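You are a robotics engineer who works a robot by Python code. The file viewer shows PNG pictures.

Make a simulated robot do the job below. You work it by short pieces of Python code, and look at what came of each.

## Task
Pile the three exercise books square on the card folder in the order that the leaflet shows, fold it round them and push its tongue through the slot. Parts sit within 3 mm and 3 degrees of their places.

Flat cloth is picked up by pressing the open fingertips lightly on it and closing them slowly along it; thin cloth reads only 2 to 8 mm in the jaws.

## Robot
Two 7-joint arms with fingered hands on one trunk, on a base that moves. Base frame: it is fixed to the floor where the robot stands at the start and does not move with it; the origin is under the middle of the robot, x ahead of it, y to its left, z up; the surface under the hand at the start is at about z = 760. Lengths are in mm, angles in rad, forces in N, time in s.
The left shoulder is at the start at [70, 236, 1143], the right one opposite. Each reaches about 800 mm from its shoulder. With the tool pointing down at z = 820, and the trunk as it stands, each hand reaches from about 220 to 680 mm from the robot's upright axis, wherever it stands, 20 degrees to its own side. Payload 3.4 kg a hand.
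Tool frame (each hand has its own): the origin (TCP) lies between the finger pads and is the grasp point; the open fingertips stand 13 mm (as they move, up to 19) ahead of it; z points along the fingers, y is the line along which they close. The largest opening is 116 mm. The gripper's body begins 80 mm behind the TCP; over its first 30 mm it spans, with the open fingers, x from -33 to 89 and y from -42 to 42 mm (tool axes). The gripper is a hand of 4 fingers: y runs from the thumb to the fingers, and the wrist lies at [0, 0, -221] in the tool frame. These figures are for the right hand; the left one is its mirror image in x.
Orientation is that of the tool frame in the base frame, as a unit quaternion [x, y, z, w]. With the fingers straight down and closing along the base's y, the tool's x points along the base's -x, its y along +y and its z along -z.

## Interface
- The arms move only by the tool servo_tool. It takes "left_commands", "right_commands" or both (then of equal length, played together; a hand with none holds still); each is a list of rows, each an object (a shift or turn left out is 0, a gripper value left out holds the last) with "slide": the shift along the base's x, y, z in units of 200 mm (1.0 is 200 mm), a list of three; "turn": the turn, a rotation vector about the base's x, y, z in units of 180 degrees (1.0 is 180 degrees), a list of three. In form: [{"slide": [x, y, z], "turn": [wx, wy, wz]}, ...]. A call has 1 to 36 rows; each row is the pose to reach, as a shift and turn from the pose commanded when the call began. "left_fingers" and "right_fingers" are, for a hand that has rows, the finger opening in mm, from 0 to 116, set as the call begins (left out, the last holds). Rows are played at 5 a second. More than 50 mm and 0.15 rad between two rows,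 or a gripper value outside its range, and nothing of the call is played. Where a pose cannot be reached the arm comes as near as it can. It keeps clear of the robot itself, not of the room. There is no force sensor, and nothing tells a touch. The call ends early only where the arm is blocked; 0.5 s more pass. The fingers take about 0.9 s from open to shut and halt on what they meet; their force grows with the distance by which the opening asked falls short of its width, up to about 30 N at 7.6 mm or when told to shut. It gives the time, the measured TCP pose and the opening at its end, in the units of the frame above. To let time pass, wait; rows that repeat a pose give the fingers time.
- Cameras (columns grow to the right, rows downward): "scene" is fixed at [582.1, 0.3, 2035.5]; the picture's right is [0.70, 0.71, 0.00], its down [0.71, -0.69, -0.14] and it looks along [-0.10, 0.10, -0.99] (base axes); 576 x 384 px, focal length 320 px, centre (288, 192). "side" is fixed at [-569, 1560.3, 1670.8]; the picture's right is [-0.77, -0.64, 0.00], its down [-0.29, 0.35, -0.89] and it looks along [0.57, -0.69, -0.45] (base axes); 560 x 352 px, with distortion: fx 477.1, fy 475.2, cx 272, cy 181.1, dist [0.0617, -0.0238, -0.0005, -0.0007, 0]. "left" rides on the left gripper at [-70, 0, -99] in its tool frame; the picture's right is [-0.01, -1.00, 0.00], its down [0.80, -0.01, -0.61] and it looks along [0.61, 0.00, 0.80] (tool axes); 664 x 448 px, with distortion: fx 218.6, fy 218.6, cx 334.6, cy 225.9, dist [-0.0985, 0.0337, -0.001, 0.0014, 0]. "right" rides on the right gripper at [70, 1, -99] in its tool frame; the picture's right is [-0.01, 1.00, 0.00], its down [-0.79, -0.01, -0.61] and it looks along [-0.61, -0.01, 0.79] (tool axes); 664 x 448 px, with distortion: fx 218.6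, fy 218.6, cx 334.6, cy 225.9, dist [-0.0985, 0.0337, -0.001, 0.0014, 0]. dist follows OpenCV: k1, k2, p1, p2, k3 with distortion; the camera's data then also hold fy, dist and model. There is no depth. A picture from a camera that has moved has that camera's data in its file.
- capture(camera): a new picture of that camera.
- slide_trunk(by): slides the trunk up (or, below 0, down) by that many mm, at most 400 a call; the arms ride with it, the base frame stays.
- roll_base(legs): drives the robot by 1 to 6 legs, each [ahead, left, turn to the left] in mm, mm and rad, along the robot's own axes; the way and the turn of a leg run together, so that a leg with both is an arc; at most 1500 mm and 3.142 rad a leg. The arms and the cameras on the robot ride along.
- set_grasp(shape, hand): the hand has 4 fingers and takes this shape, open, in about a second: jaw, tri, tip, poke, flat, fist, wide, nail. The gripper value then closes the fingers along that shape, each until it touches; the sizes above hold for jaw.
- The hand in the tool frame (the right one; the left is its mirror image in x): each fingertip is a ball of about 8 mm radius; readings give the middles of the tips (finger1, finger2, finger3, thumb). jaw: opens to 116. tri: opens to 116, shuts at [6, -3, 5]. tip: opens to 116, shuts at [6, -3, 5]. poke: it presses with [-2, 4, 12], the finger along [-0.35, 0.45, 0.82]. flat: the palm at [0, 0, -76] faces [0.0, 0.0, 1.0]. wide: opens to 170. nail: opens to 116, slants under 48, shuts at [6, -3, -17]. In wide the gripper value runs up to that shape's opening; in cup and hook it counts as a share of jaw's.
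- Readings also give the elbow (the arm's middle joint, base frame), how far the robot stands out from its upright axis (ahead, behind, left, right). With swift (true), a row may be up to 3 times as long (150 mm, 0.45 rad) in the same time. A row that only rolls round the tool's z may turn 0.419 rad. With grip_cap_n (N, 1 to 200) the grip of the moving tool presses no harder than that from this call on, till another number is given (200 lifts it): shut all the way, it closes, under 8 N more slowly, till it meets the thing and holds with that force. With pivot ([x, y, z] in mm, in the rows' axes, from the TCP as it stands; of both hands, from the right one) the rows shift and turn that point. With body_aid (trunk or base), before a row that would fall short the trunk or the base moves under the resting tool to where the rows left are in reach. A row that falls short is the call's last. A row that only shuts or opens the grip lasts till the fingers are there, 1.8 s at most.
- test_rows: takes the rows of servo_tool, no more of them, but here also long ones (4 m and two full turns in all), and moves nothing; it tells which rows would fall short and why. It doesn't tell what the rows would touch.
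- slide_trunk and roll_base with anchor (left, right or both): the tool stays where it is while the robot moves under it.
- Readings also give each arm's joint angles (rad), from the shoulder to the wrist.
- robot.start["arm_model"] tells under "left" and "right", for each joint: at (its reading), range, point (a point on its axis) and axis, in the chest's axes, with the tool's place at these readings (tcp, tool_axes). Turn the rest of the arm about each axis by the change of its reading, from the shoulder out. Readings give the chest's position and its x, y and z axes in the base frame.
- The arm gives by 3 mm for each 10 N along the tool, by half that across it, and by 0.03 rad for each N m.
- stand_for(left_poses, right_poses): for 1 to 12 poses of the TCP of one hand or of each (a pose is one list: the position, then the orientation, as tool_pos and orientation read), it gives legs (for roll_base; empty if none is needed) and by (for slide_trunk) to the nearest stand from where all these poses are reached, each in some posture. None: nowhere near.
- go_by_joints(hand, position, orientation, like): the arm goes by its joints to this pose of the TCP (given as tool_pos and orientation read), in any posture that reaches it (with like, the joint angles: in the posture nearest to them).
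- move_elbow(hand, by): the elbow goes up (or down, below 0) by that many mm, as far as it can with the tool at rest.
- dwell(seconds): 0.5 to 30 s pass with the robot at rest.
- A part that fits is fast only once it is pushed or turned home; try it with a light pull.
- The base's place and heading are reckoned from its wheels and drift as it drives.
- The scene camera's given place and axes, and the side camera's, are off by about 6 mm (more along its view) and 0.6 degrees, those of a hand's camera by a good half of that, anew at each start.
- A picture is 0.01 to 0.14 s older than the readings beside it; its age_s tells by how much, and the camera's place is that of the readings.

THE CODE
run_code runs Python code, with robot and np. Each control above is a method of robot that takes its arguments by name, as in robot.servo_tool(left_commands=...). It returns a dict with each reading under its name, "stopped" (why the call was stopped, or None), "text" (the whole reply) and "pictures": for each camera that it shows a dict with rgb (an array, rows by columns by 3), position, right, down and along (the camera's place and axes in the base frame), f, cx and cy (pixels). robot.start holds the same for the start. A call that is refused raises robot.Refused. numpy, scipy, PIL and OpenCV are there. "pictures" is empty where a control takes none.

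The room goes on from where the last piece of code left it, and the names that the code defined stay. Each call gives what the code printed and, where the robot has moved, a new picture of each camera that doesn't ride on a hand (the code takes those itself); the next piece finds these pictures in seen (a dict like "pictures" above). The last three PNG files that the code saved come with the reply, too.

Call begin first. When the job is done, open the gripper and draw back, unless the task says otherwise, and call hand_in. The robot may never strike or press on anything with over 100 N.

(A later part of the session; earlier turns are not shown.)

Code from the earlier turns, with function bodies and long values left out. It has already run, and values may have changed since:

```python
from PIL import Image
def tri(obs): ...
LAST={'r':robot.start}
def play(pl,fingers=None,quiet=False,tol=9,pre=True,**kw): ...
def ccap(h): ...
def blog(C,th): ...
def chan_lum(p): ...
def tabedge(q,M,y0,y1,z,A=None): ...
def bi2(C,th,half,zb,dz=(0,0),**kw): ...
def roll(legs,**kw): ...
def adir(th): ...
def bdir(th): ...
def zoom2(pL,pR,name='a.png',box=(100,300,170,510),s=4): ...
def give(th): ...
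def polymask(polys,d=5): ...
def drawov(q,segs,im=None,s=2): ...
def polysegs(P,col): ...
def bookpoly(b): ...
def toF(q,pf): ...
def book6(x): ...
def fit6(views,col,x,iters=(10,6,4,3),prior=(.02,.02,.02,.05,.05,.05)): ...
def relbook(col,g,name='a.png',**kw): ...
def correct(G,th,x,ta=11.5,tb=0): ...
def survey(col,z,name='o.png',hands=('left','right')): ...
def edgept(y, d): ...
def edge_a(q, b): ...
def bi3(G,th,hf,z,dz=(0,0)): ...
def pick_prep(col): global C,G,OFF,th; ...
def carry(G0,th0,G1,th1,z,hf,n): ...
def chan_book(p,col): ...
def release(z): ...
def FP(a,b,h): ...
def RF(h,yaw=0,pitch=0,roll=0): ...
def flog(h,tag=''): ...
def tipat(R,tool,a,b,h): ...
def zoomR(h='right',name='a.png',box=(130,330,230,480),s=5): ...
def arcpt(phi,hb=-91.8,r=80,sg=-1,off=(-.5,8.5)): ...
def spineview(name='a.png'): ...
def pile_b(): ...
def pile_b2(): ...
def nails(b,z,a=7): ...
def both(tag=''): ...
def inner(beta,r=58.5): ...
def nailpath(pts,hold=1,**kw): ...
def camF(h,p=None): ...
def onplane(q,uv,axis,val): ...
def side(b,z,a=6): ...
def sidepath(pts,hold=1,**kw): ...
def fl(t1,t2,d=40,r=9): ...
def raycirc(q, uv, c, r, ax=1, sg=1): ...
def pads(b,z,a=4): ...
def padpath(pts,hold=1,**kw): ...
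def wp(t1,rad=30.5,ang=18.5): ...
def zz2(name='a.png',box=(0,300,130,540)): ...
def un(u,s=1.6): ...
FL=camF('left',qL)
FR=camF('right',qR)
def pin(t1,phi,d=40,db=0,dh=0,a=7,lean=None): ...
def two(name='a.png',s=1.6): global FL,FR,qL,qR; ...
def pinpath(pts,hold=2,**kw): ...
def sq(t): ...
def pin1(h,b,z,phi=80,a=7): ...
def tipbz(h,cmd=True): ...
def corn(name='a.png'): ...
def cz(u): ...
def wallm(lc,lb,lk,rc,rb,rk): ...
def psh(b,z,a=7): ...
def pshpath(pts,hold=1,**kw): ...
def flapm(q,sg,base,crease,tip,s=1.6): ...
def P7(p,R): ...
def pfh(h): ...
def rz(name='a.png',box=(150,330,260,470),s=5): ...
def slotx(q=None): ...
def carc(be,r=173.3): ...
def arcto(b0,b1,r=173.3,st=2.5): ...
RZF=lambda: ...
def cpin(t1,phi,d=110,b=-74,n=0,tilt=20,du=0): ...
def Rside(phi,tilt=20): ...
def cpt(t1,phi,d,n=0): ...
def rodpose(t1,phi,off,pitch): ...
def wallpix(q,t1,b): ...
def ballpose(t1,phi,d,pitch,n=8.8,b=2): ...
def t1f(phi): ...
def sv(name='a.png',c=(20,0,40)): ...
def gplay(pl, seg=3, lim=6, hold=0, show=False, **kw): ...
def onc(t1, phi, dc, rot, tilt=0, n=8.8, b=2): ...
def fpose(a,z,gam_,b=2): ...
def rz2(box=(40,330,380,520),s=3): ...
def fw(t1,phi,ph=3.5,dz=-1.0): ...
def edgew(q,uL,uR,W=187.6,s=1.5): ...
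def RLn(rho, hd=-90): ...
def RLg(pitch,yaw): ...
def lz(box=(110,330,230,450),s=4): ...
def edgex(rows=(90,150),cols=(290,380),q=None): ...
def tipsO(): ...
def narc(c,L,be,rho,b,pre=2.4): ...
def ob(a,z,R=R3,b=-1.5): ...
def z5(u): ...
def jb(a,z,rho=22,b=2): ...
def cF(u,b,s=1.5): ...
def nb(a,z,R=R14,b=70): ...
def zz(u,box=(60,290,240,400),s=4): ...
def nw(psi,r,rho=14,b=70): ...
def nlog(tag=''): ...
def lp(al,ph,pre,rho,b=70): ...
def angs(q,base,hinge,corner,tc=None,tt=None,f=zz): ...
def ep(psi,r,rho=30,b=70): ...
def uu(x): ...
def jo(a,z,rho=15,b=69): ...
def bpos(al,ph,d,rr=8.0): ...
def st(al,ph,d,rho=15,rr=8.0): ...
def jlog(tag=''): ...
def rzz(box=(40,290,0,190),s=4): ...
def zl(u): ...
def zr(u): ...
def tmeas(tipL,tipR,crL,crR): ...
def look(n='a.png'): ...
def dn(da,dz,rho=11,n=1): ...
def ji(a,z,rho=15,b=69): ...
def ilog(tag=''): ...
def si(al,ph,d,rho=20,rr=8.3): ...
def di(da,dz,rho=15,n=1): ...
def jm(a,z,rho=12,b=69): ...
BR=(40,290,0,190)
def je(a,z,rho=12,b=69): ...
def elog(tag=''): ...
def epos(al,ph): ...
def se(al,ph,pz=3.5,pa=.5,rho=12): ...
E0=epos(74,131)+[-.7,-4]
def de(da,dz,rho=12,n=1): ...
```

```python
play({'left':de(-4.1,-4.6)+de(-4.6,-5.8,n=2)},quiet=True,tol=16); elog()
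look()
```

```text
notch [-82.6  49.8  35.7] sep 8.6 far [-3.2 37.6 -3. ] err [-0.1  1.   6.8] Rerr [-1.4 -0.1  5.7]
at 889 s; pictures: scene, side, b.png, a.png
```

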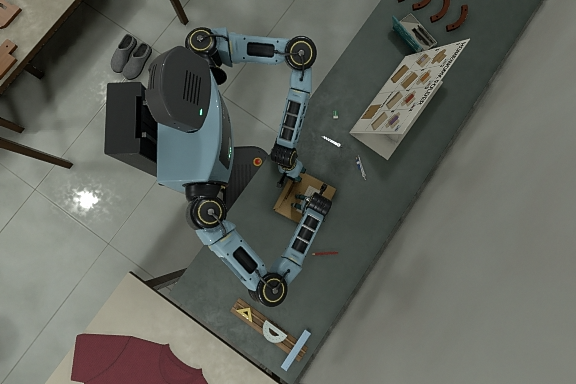

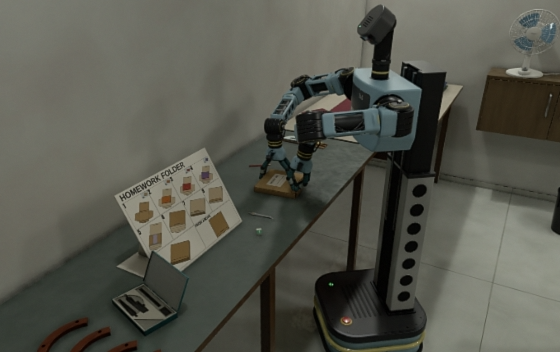

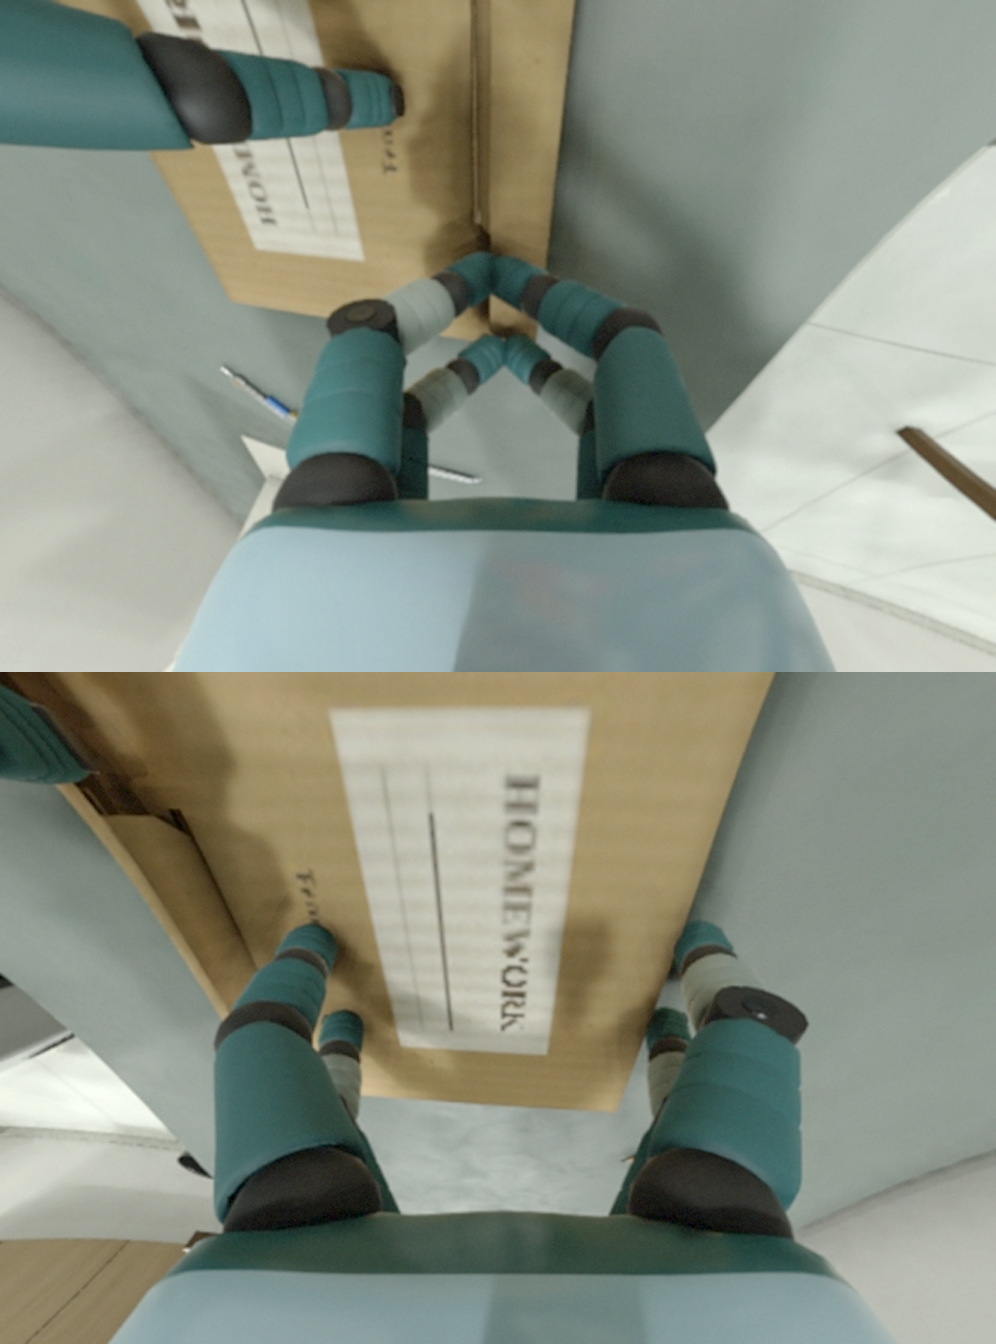

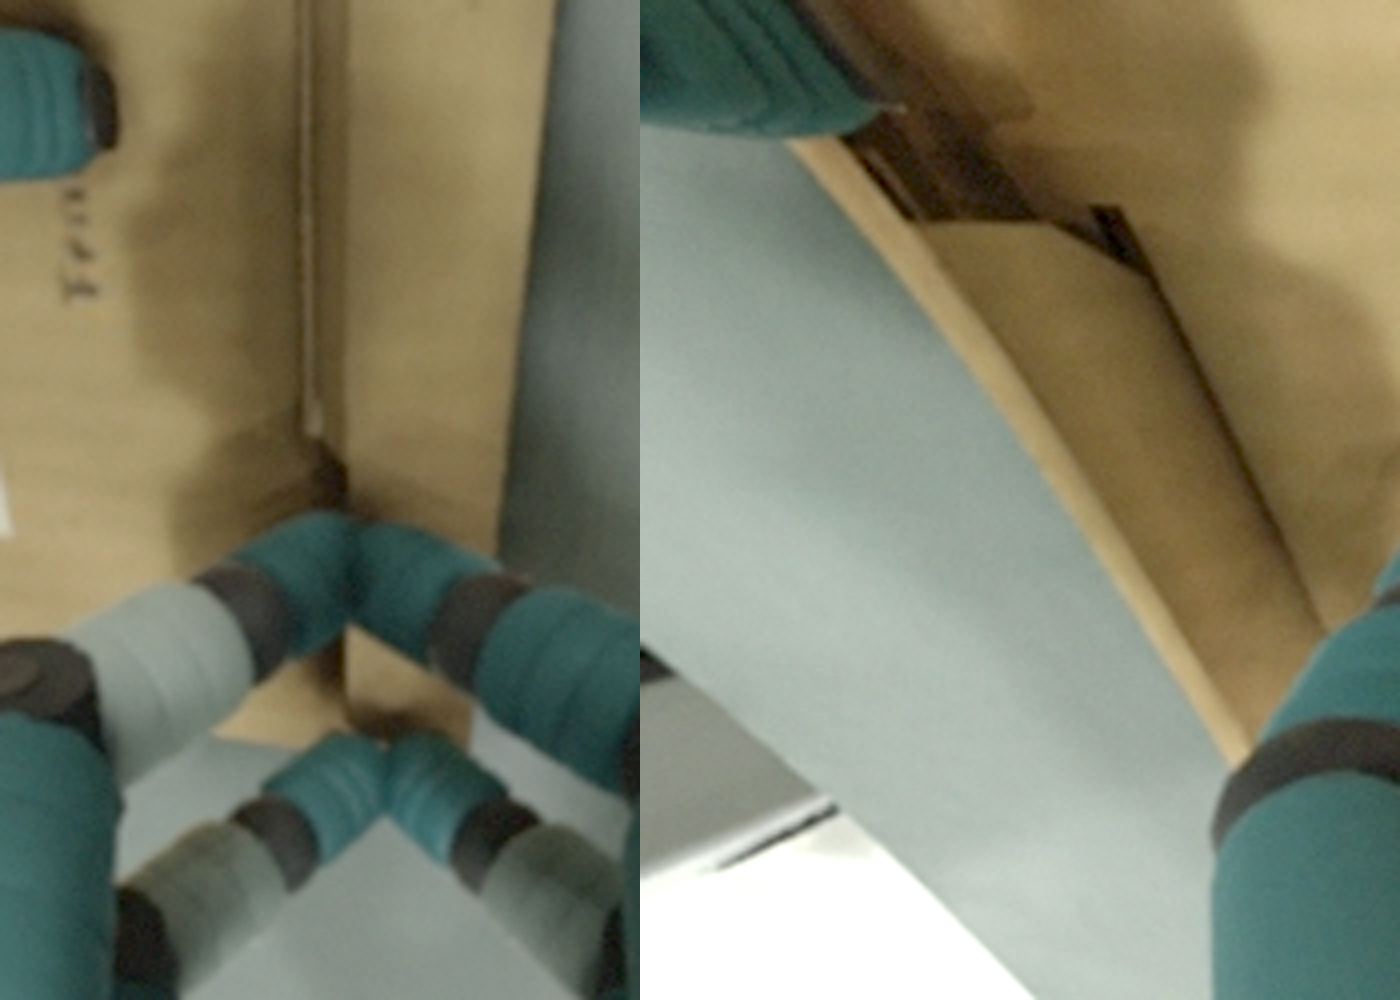

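```python
T,e=tri([(FL,[zl((346,472))]),(FR,[zr((925,222))])]); print('crease',T,e,'slot',onplane(FR,[zr(u) for u in [(1092,208),(1118,208)]],2,24))
play({'left':[je(-84.5,31.5),je(-82.5,31),je(-80.5,30.3),je(-78.5,29.3),je(-78.5,29.3)]},quiet=True,tol=16); elog()
look()
```

```text
crease [-80.5  37.2  35.4] [0.6, 0.6] slot [[-73.8  37.7  24. ]
 [-70.8  37.8  24. ]]
 notch [-76.5  50.1  32.6] sep 7.7 far [-3.3 37.9 -1.3] err [-1.6  1.5  6.2] Rerr [-1.3 -0.   5.9]
at 891 s; pictures: scene, side, b.png, a.png
```

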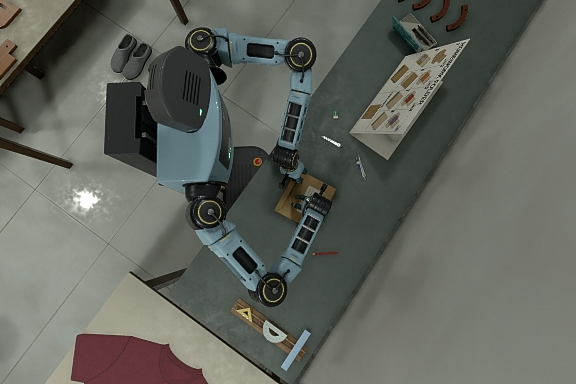

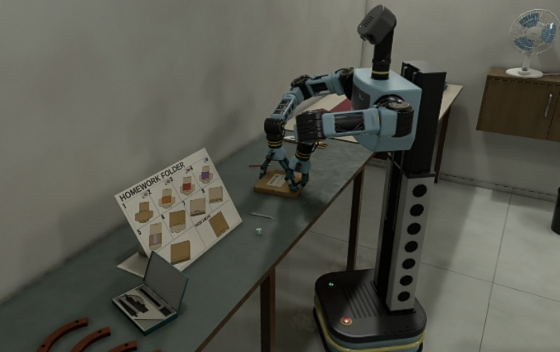

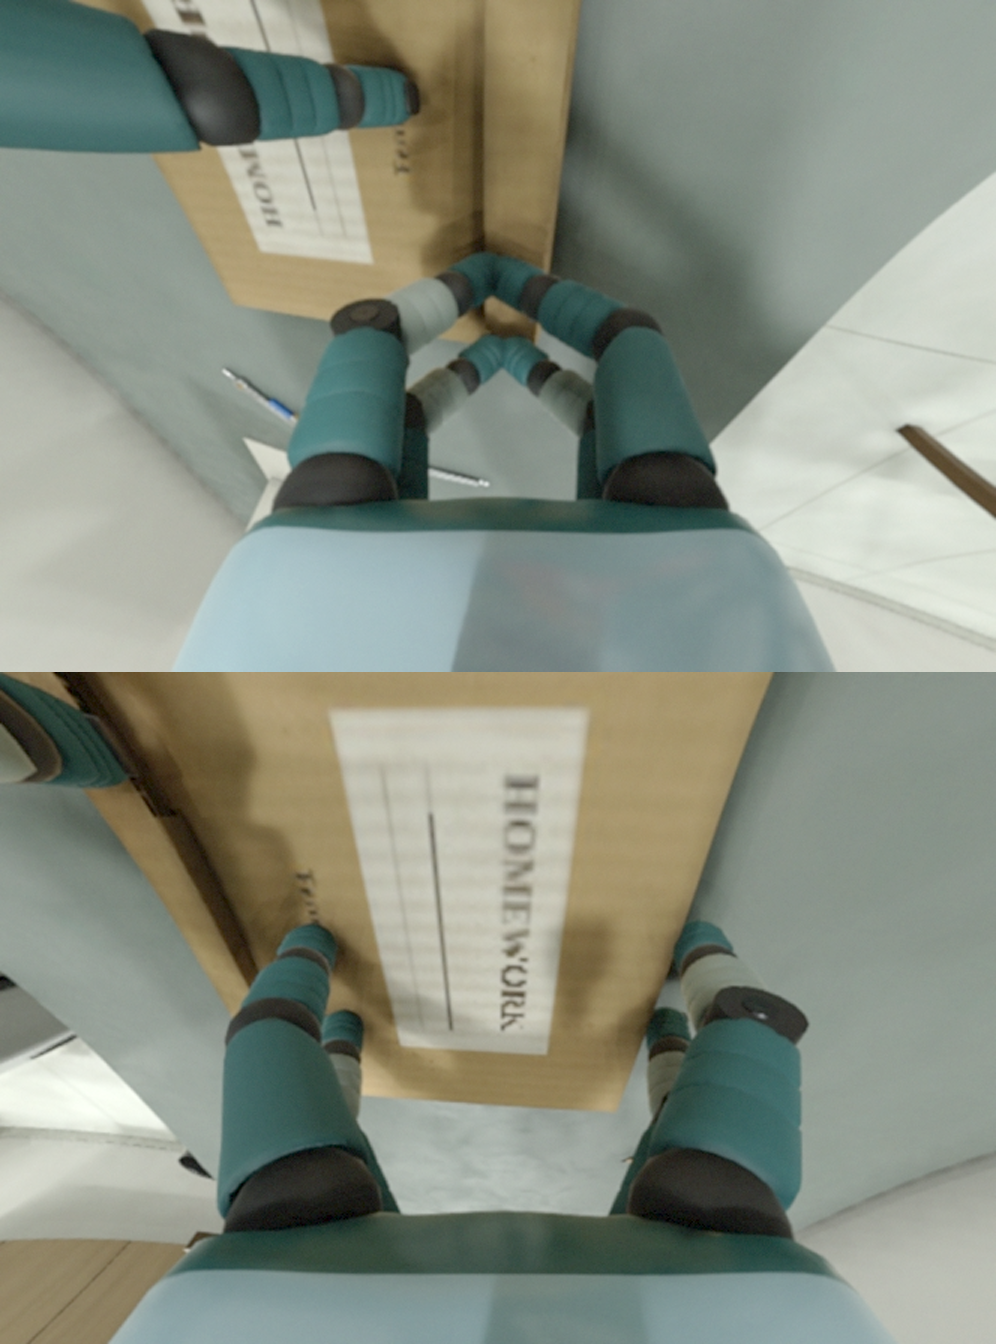

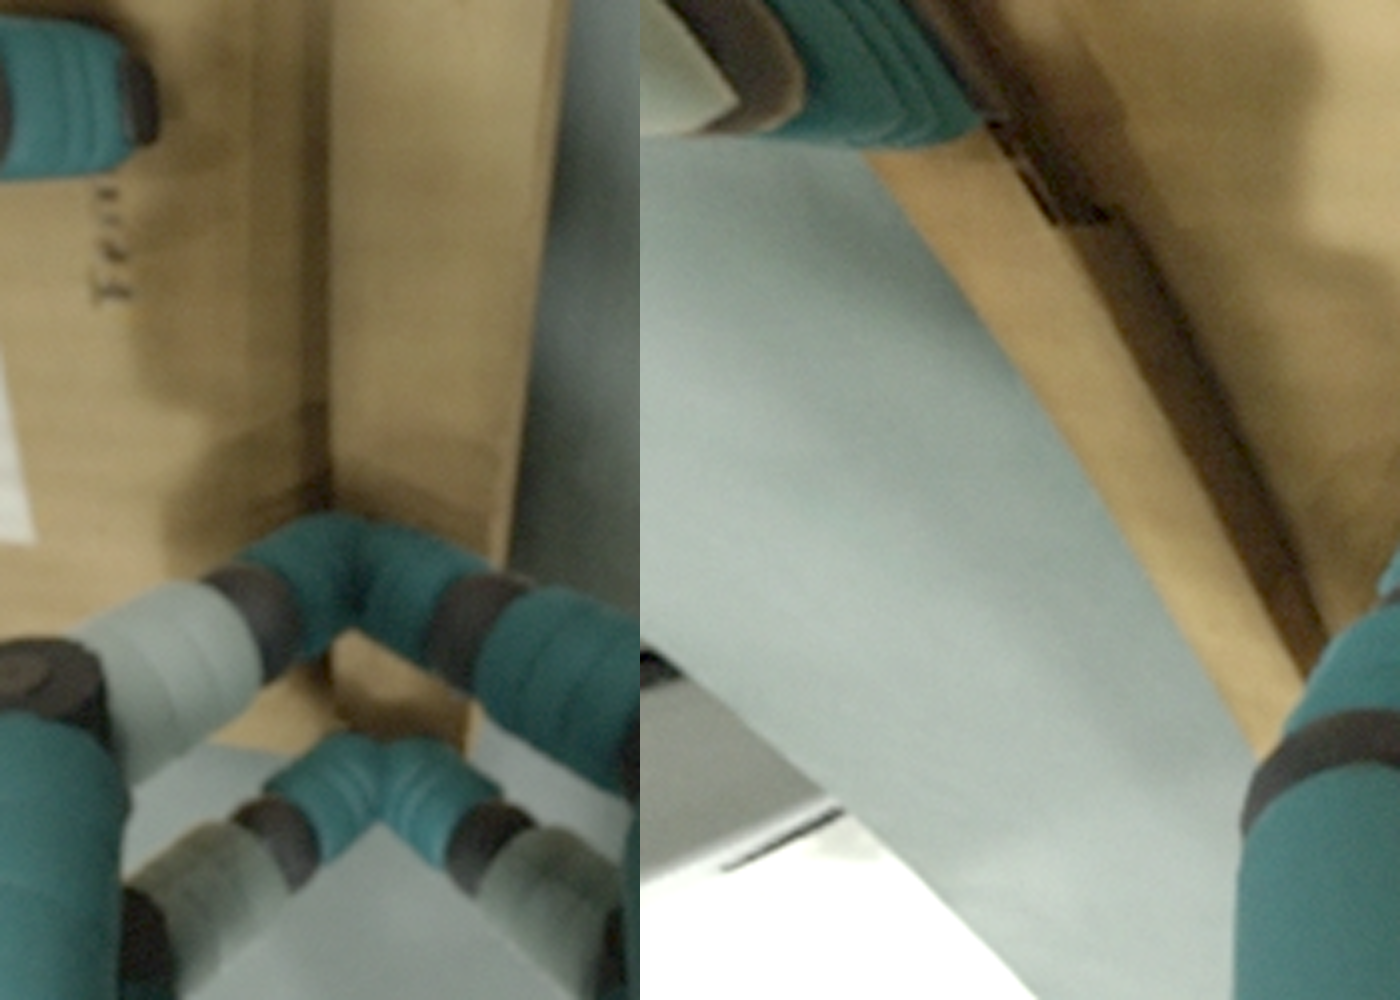

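```python
ims=[]
for seg in ([(-77.5,27.8),(-77,26.3)],[(-76.5,24.8),(-76.3,23.3)]):
    play({'left':[je(*p) for p in seg+[seg[-1]]]},quiet=True,tol=16); elog(seg[-1]); ims.append(rzz(BR,4))
Image.fromarray(np.hstack(ims)).save('c.png'); look()
```

```text
(-77, 26.3) notch [-75.   50.1  32.8] sep 6.5 far [-4.5 37.3 -1.8] err [-2.6  1.1  8.4] Rerr [-0.9  0.4  5.5]
(-76.3, 23.3) notch [-74.1  49.7  31. ] sep 5.9 far [-4.6 37.4 -1.3] err [-2.5  0.8 10. ] Rerr [-0.6  0.4  5.8]
at 894 s; pictures: scene, side, c.png, b.png, a.png
```

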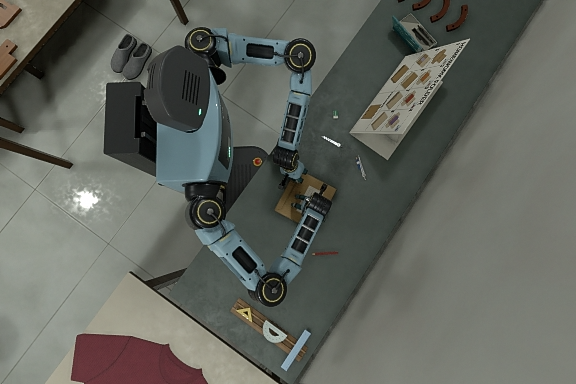

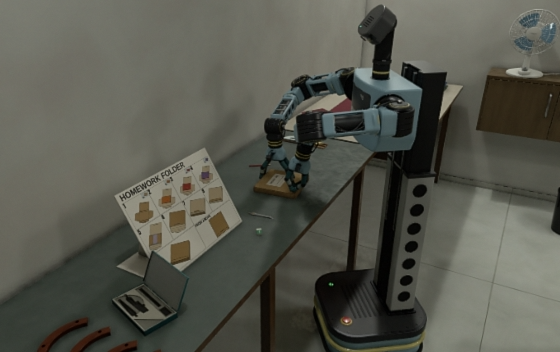

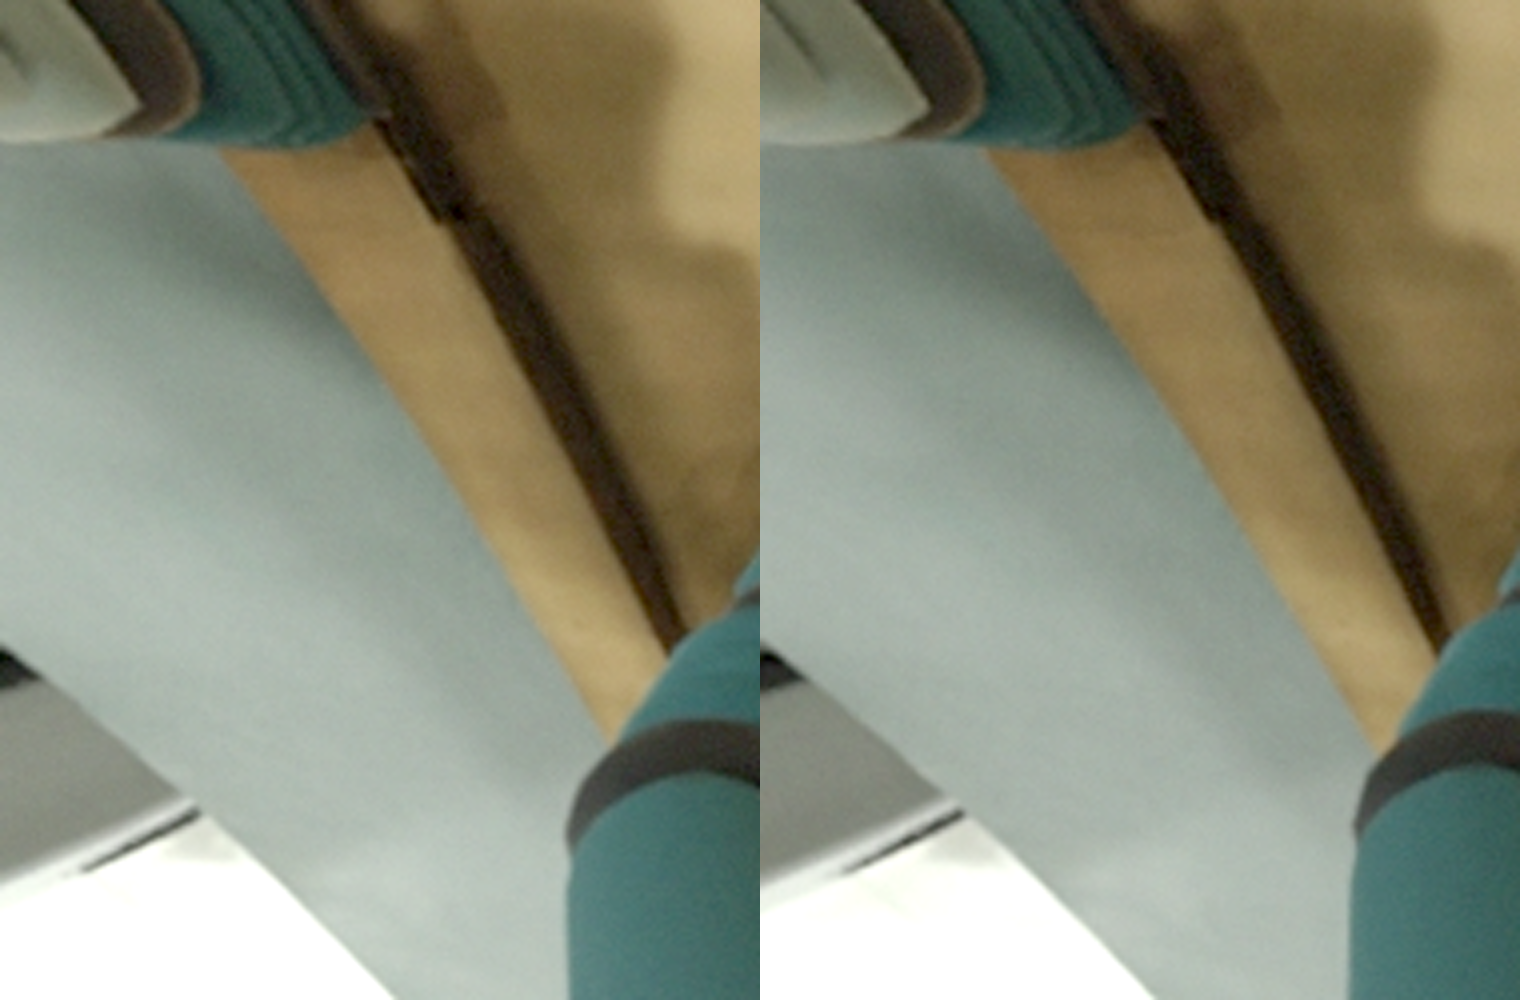

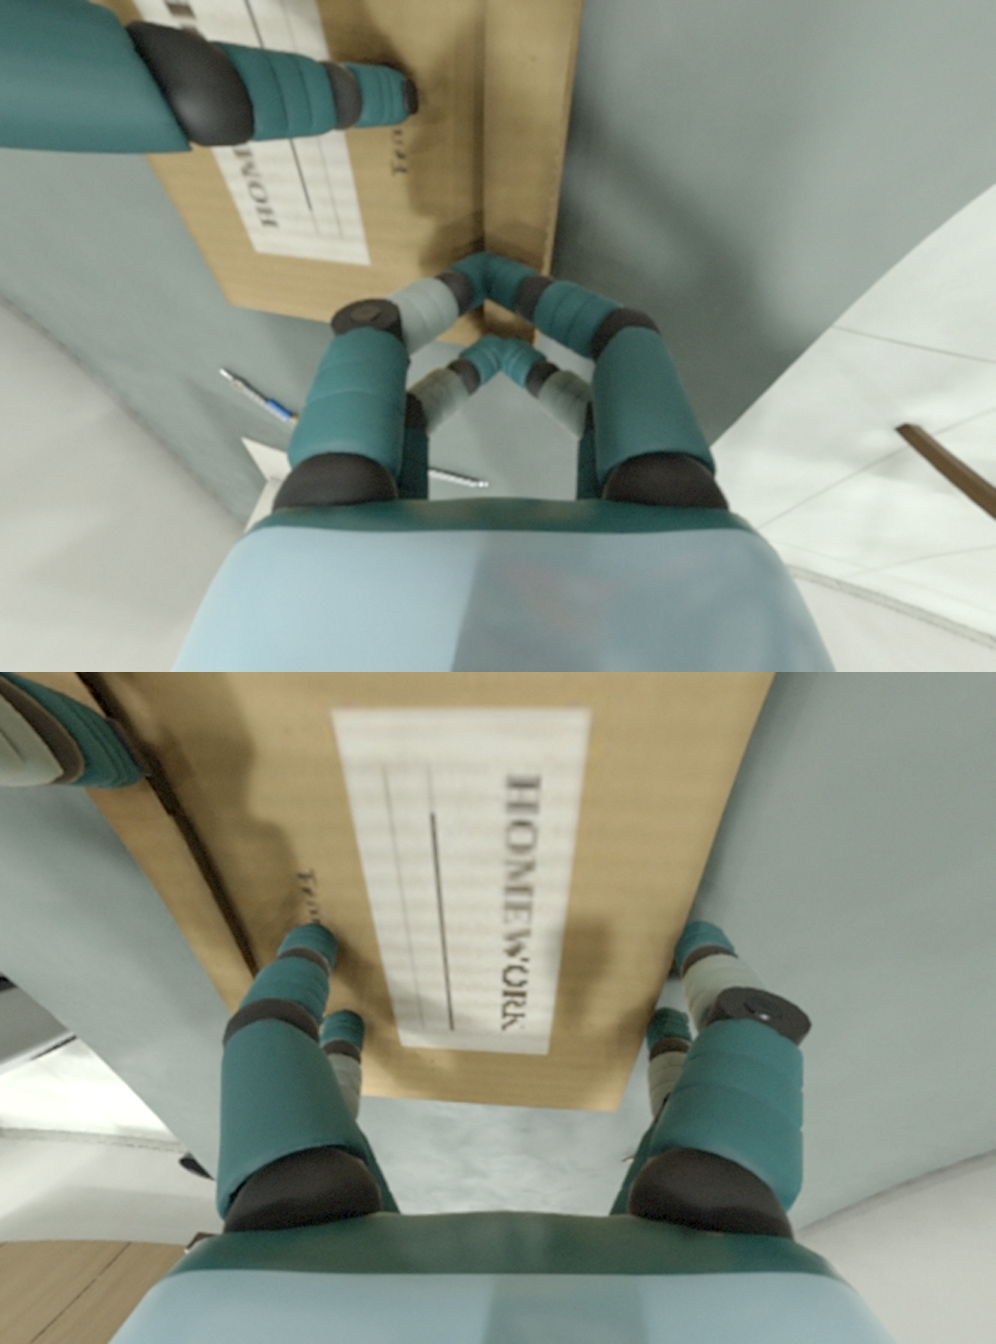

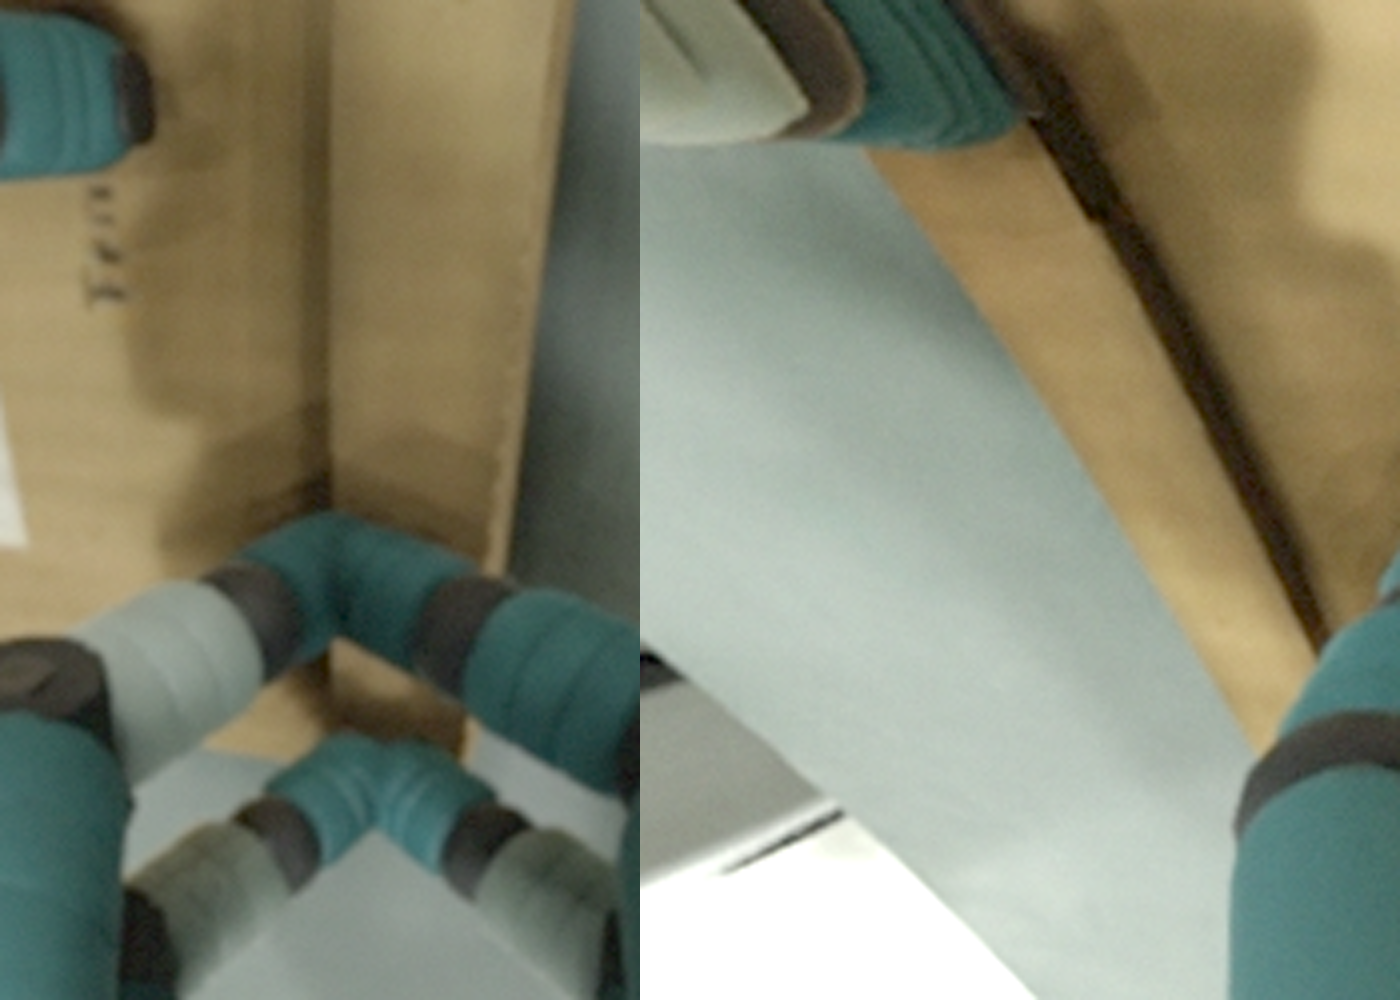

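```python
T,e=tri([(FL,[zl((331,478))]),(FR,[zr((1097,222))])]); print('crease',T,e)
print('wall top',tri([(FL,[zl((500,455))]),(FR,[zr((925,237))])]))
play({'left':[je(-76,22.2),je(-75.8,21.2),je(-75.8,21.2),je(-75.8,21.2)]},quiet=True,tol=18); elog()
look(); sv('c.png',(-80,60,30))
```

```text
crease [-70.5  38.5  29.4] [2.1, 2.1]
wall top (array([-93.1,  35.5,  27.1]), [0.8, 0.8])
 notch [-73.8  49.9  29.9] sep 5.9 far [-3.3 38.4 -0.8] err [-2.7  1.  11. ] Rerr [-0.5  0.2  5.8]
at 895 s; pictures: scene, side, b.png, a.png, c.png
```

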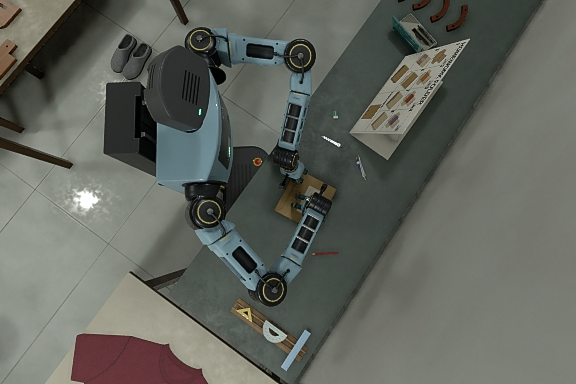

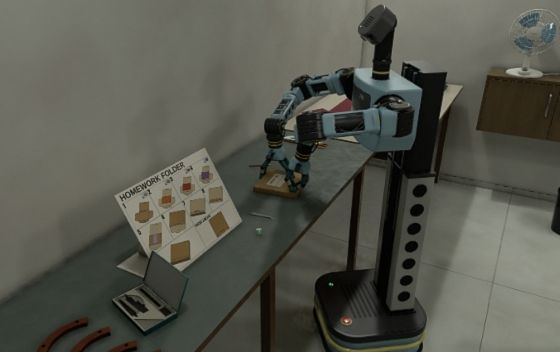

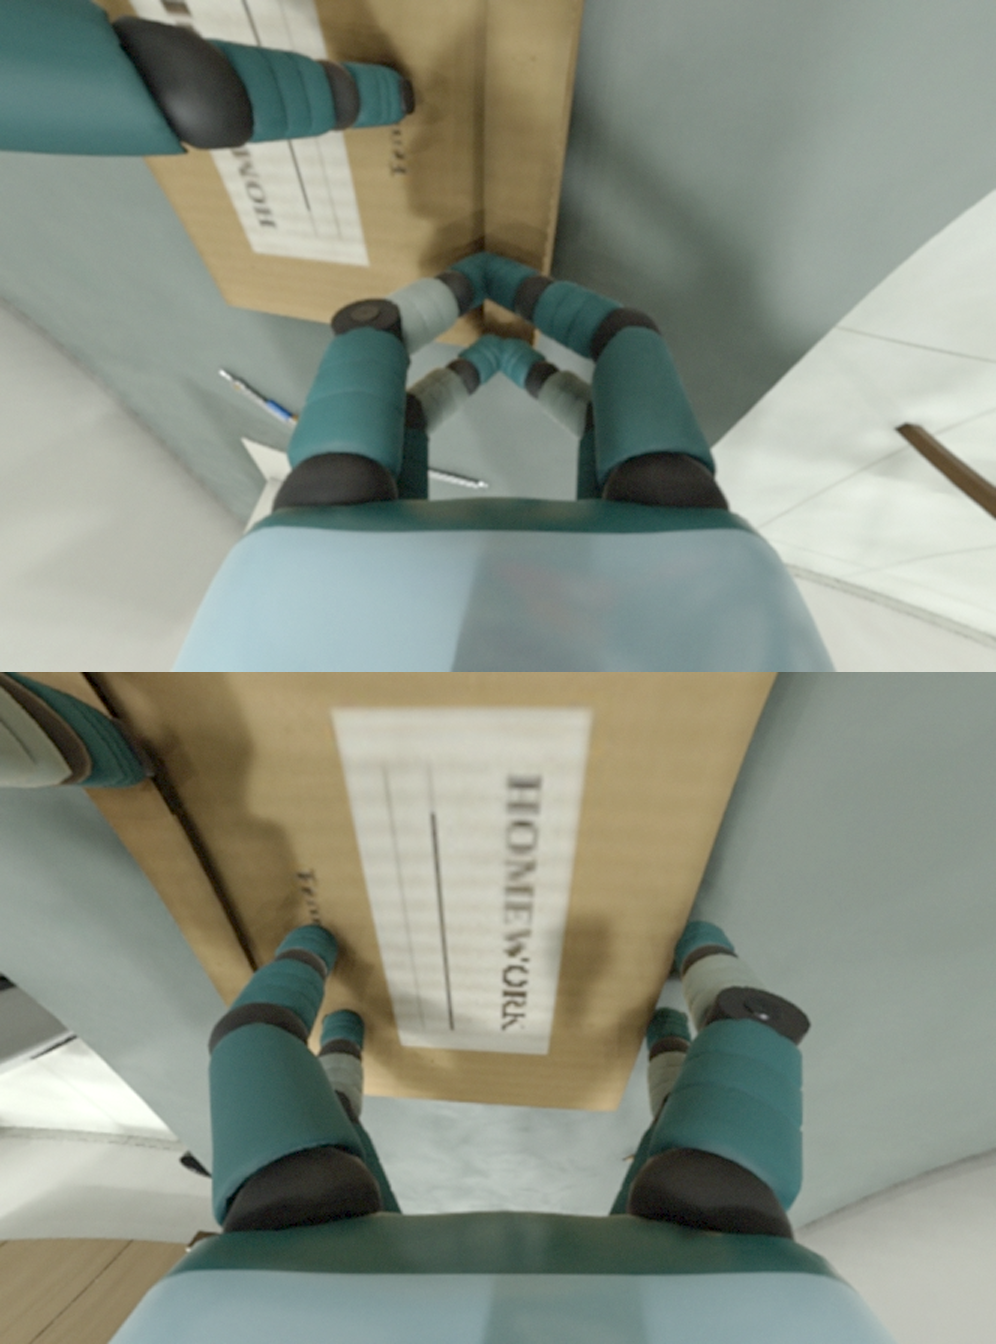

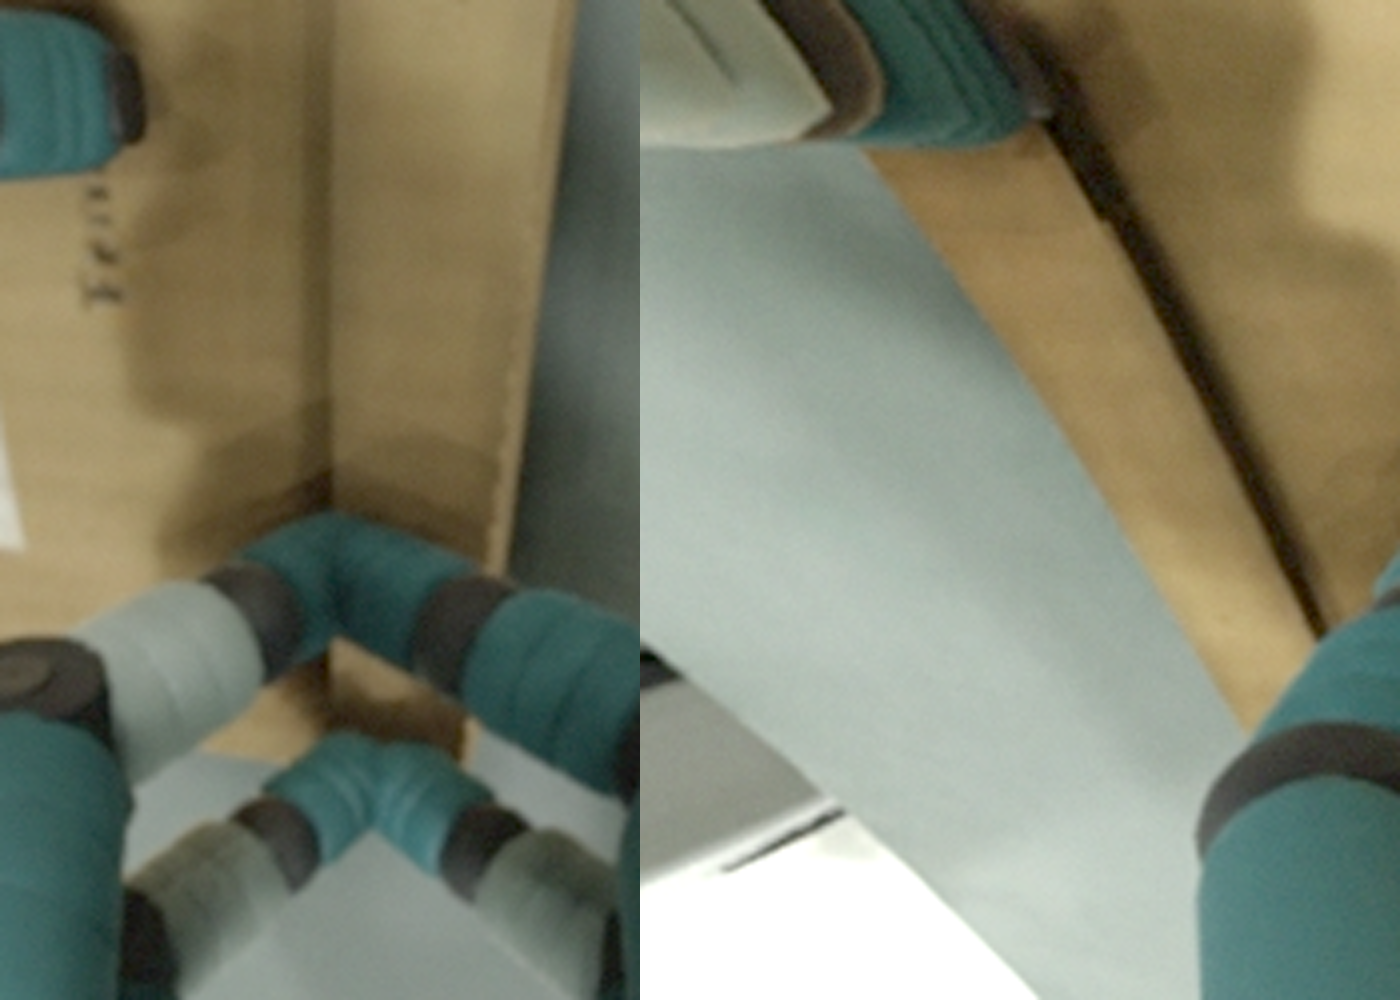

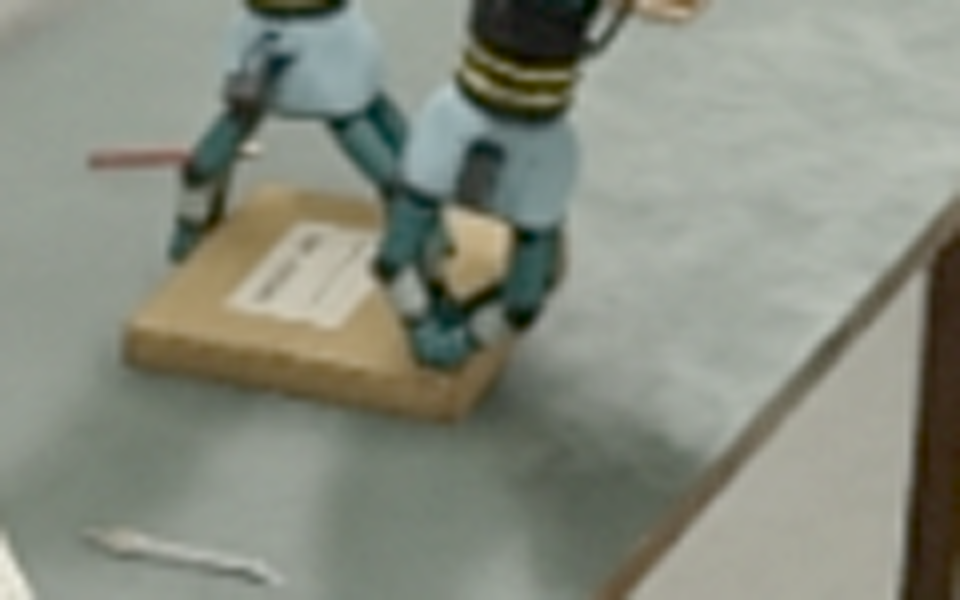

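```python
play({'left':[je(-75.5,20.2),je(-75.3,19.3),je(-75.3,19.3),je(-75.3,19.3)]},quiet=True,tol=18); elog('home')
r=robot.dwell(seconds=4); LAST['r']=r; elog('dwell')
ims=[rzz(BR,3)]
for seg in ([(-75.3,22),(-75.3,25),(-75.3,27.5)],[(-75.3,29.5),(-75.3,31.5),(-75.3,33)]):
    play({'left':[je(*p) for p in seg+[seg[-1]]*2]},quiet=True,tol=18); elog(seg[-1]); ims.append(rzz(BR,3))
Image.fromarray(np.hstack(ims)).save('c.png'); look()
```

```text
home notch [-72.   50.6  29.1] sep 5.9 far [-2.3 38.2 -0.6] err [-1.4  1.7 12. ] Rerr [-1.6 -0.2  4.8]
dwell notch [-71.6  50.5  29.1] sep 5.9 far [-2.1 38.2 -0.5] err [-1.   1.7 12. ] Rerr [-1.3 -0.4  4.8]
(-75.3, 27.5) notch [-72.   50.3  29.5] sep 5.4 far [-2.1 37.8 -0.6] err [-0.9  1.3  4.5] Rerr [-2.1  0.3  5.7]
(-75.3, 33) notch [-72.5  50.9  34.7] sep 5.4 far [-2.1 37.8 -0.6] err [-1.4  2.   4.2] Rerr [-2.3  0.4  5.6]
at 903 s; pictures: scene, side, c.png, b.png, a.png
```

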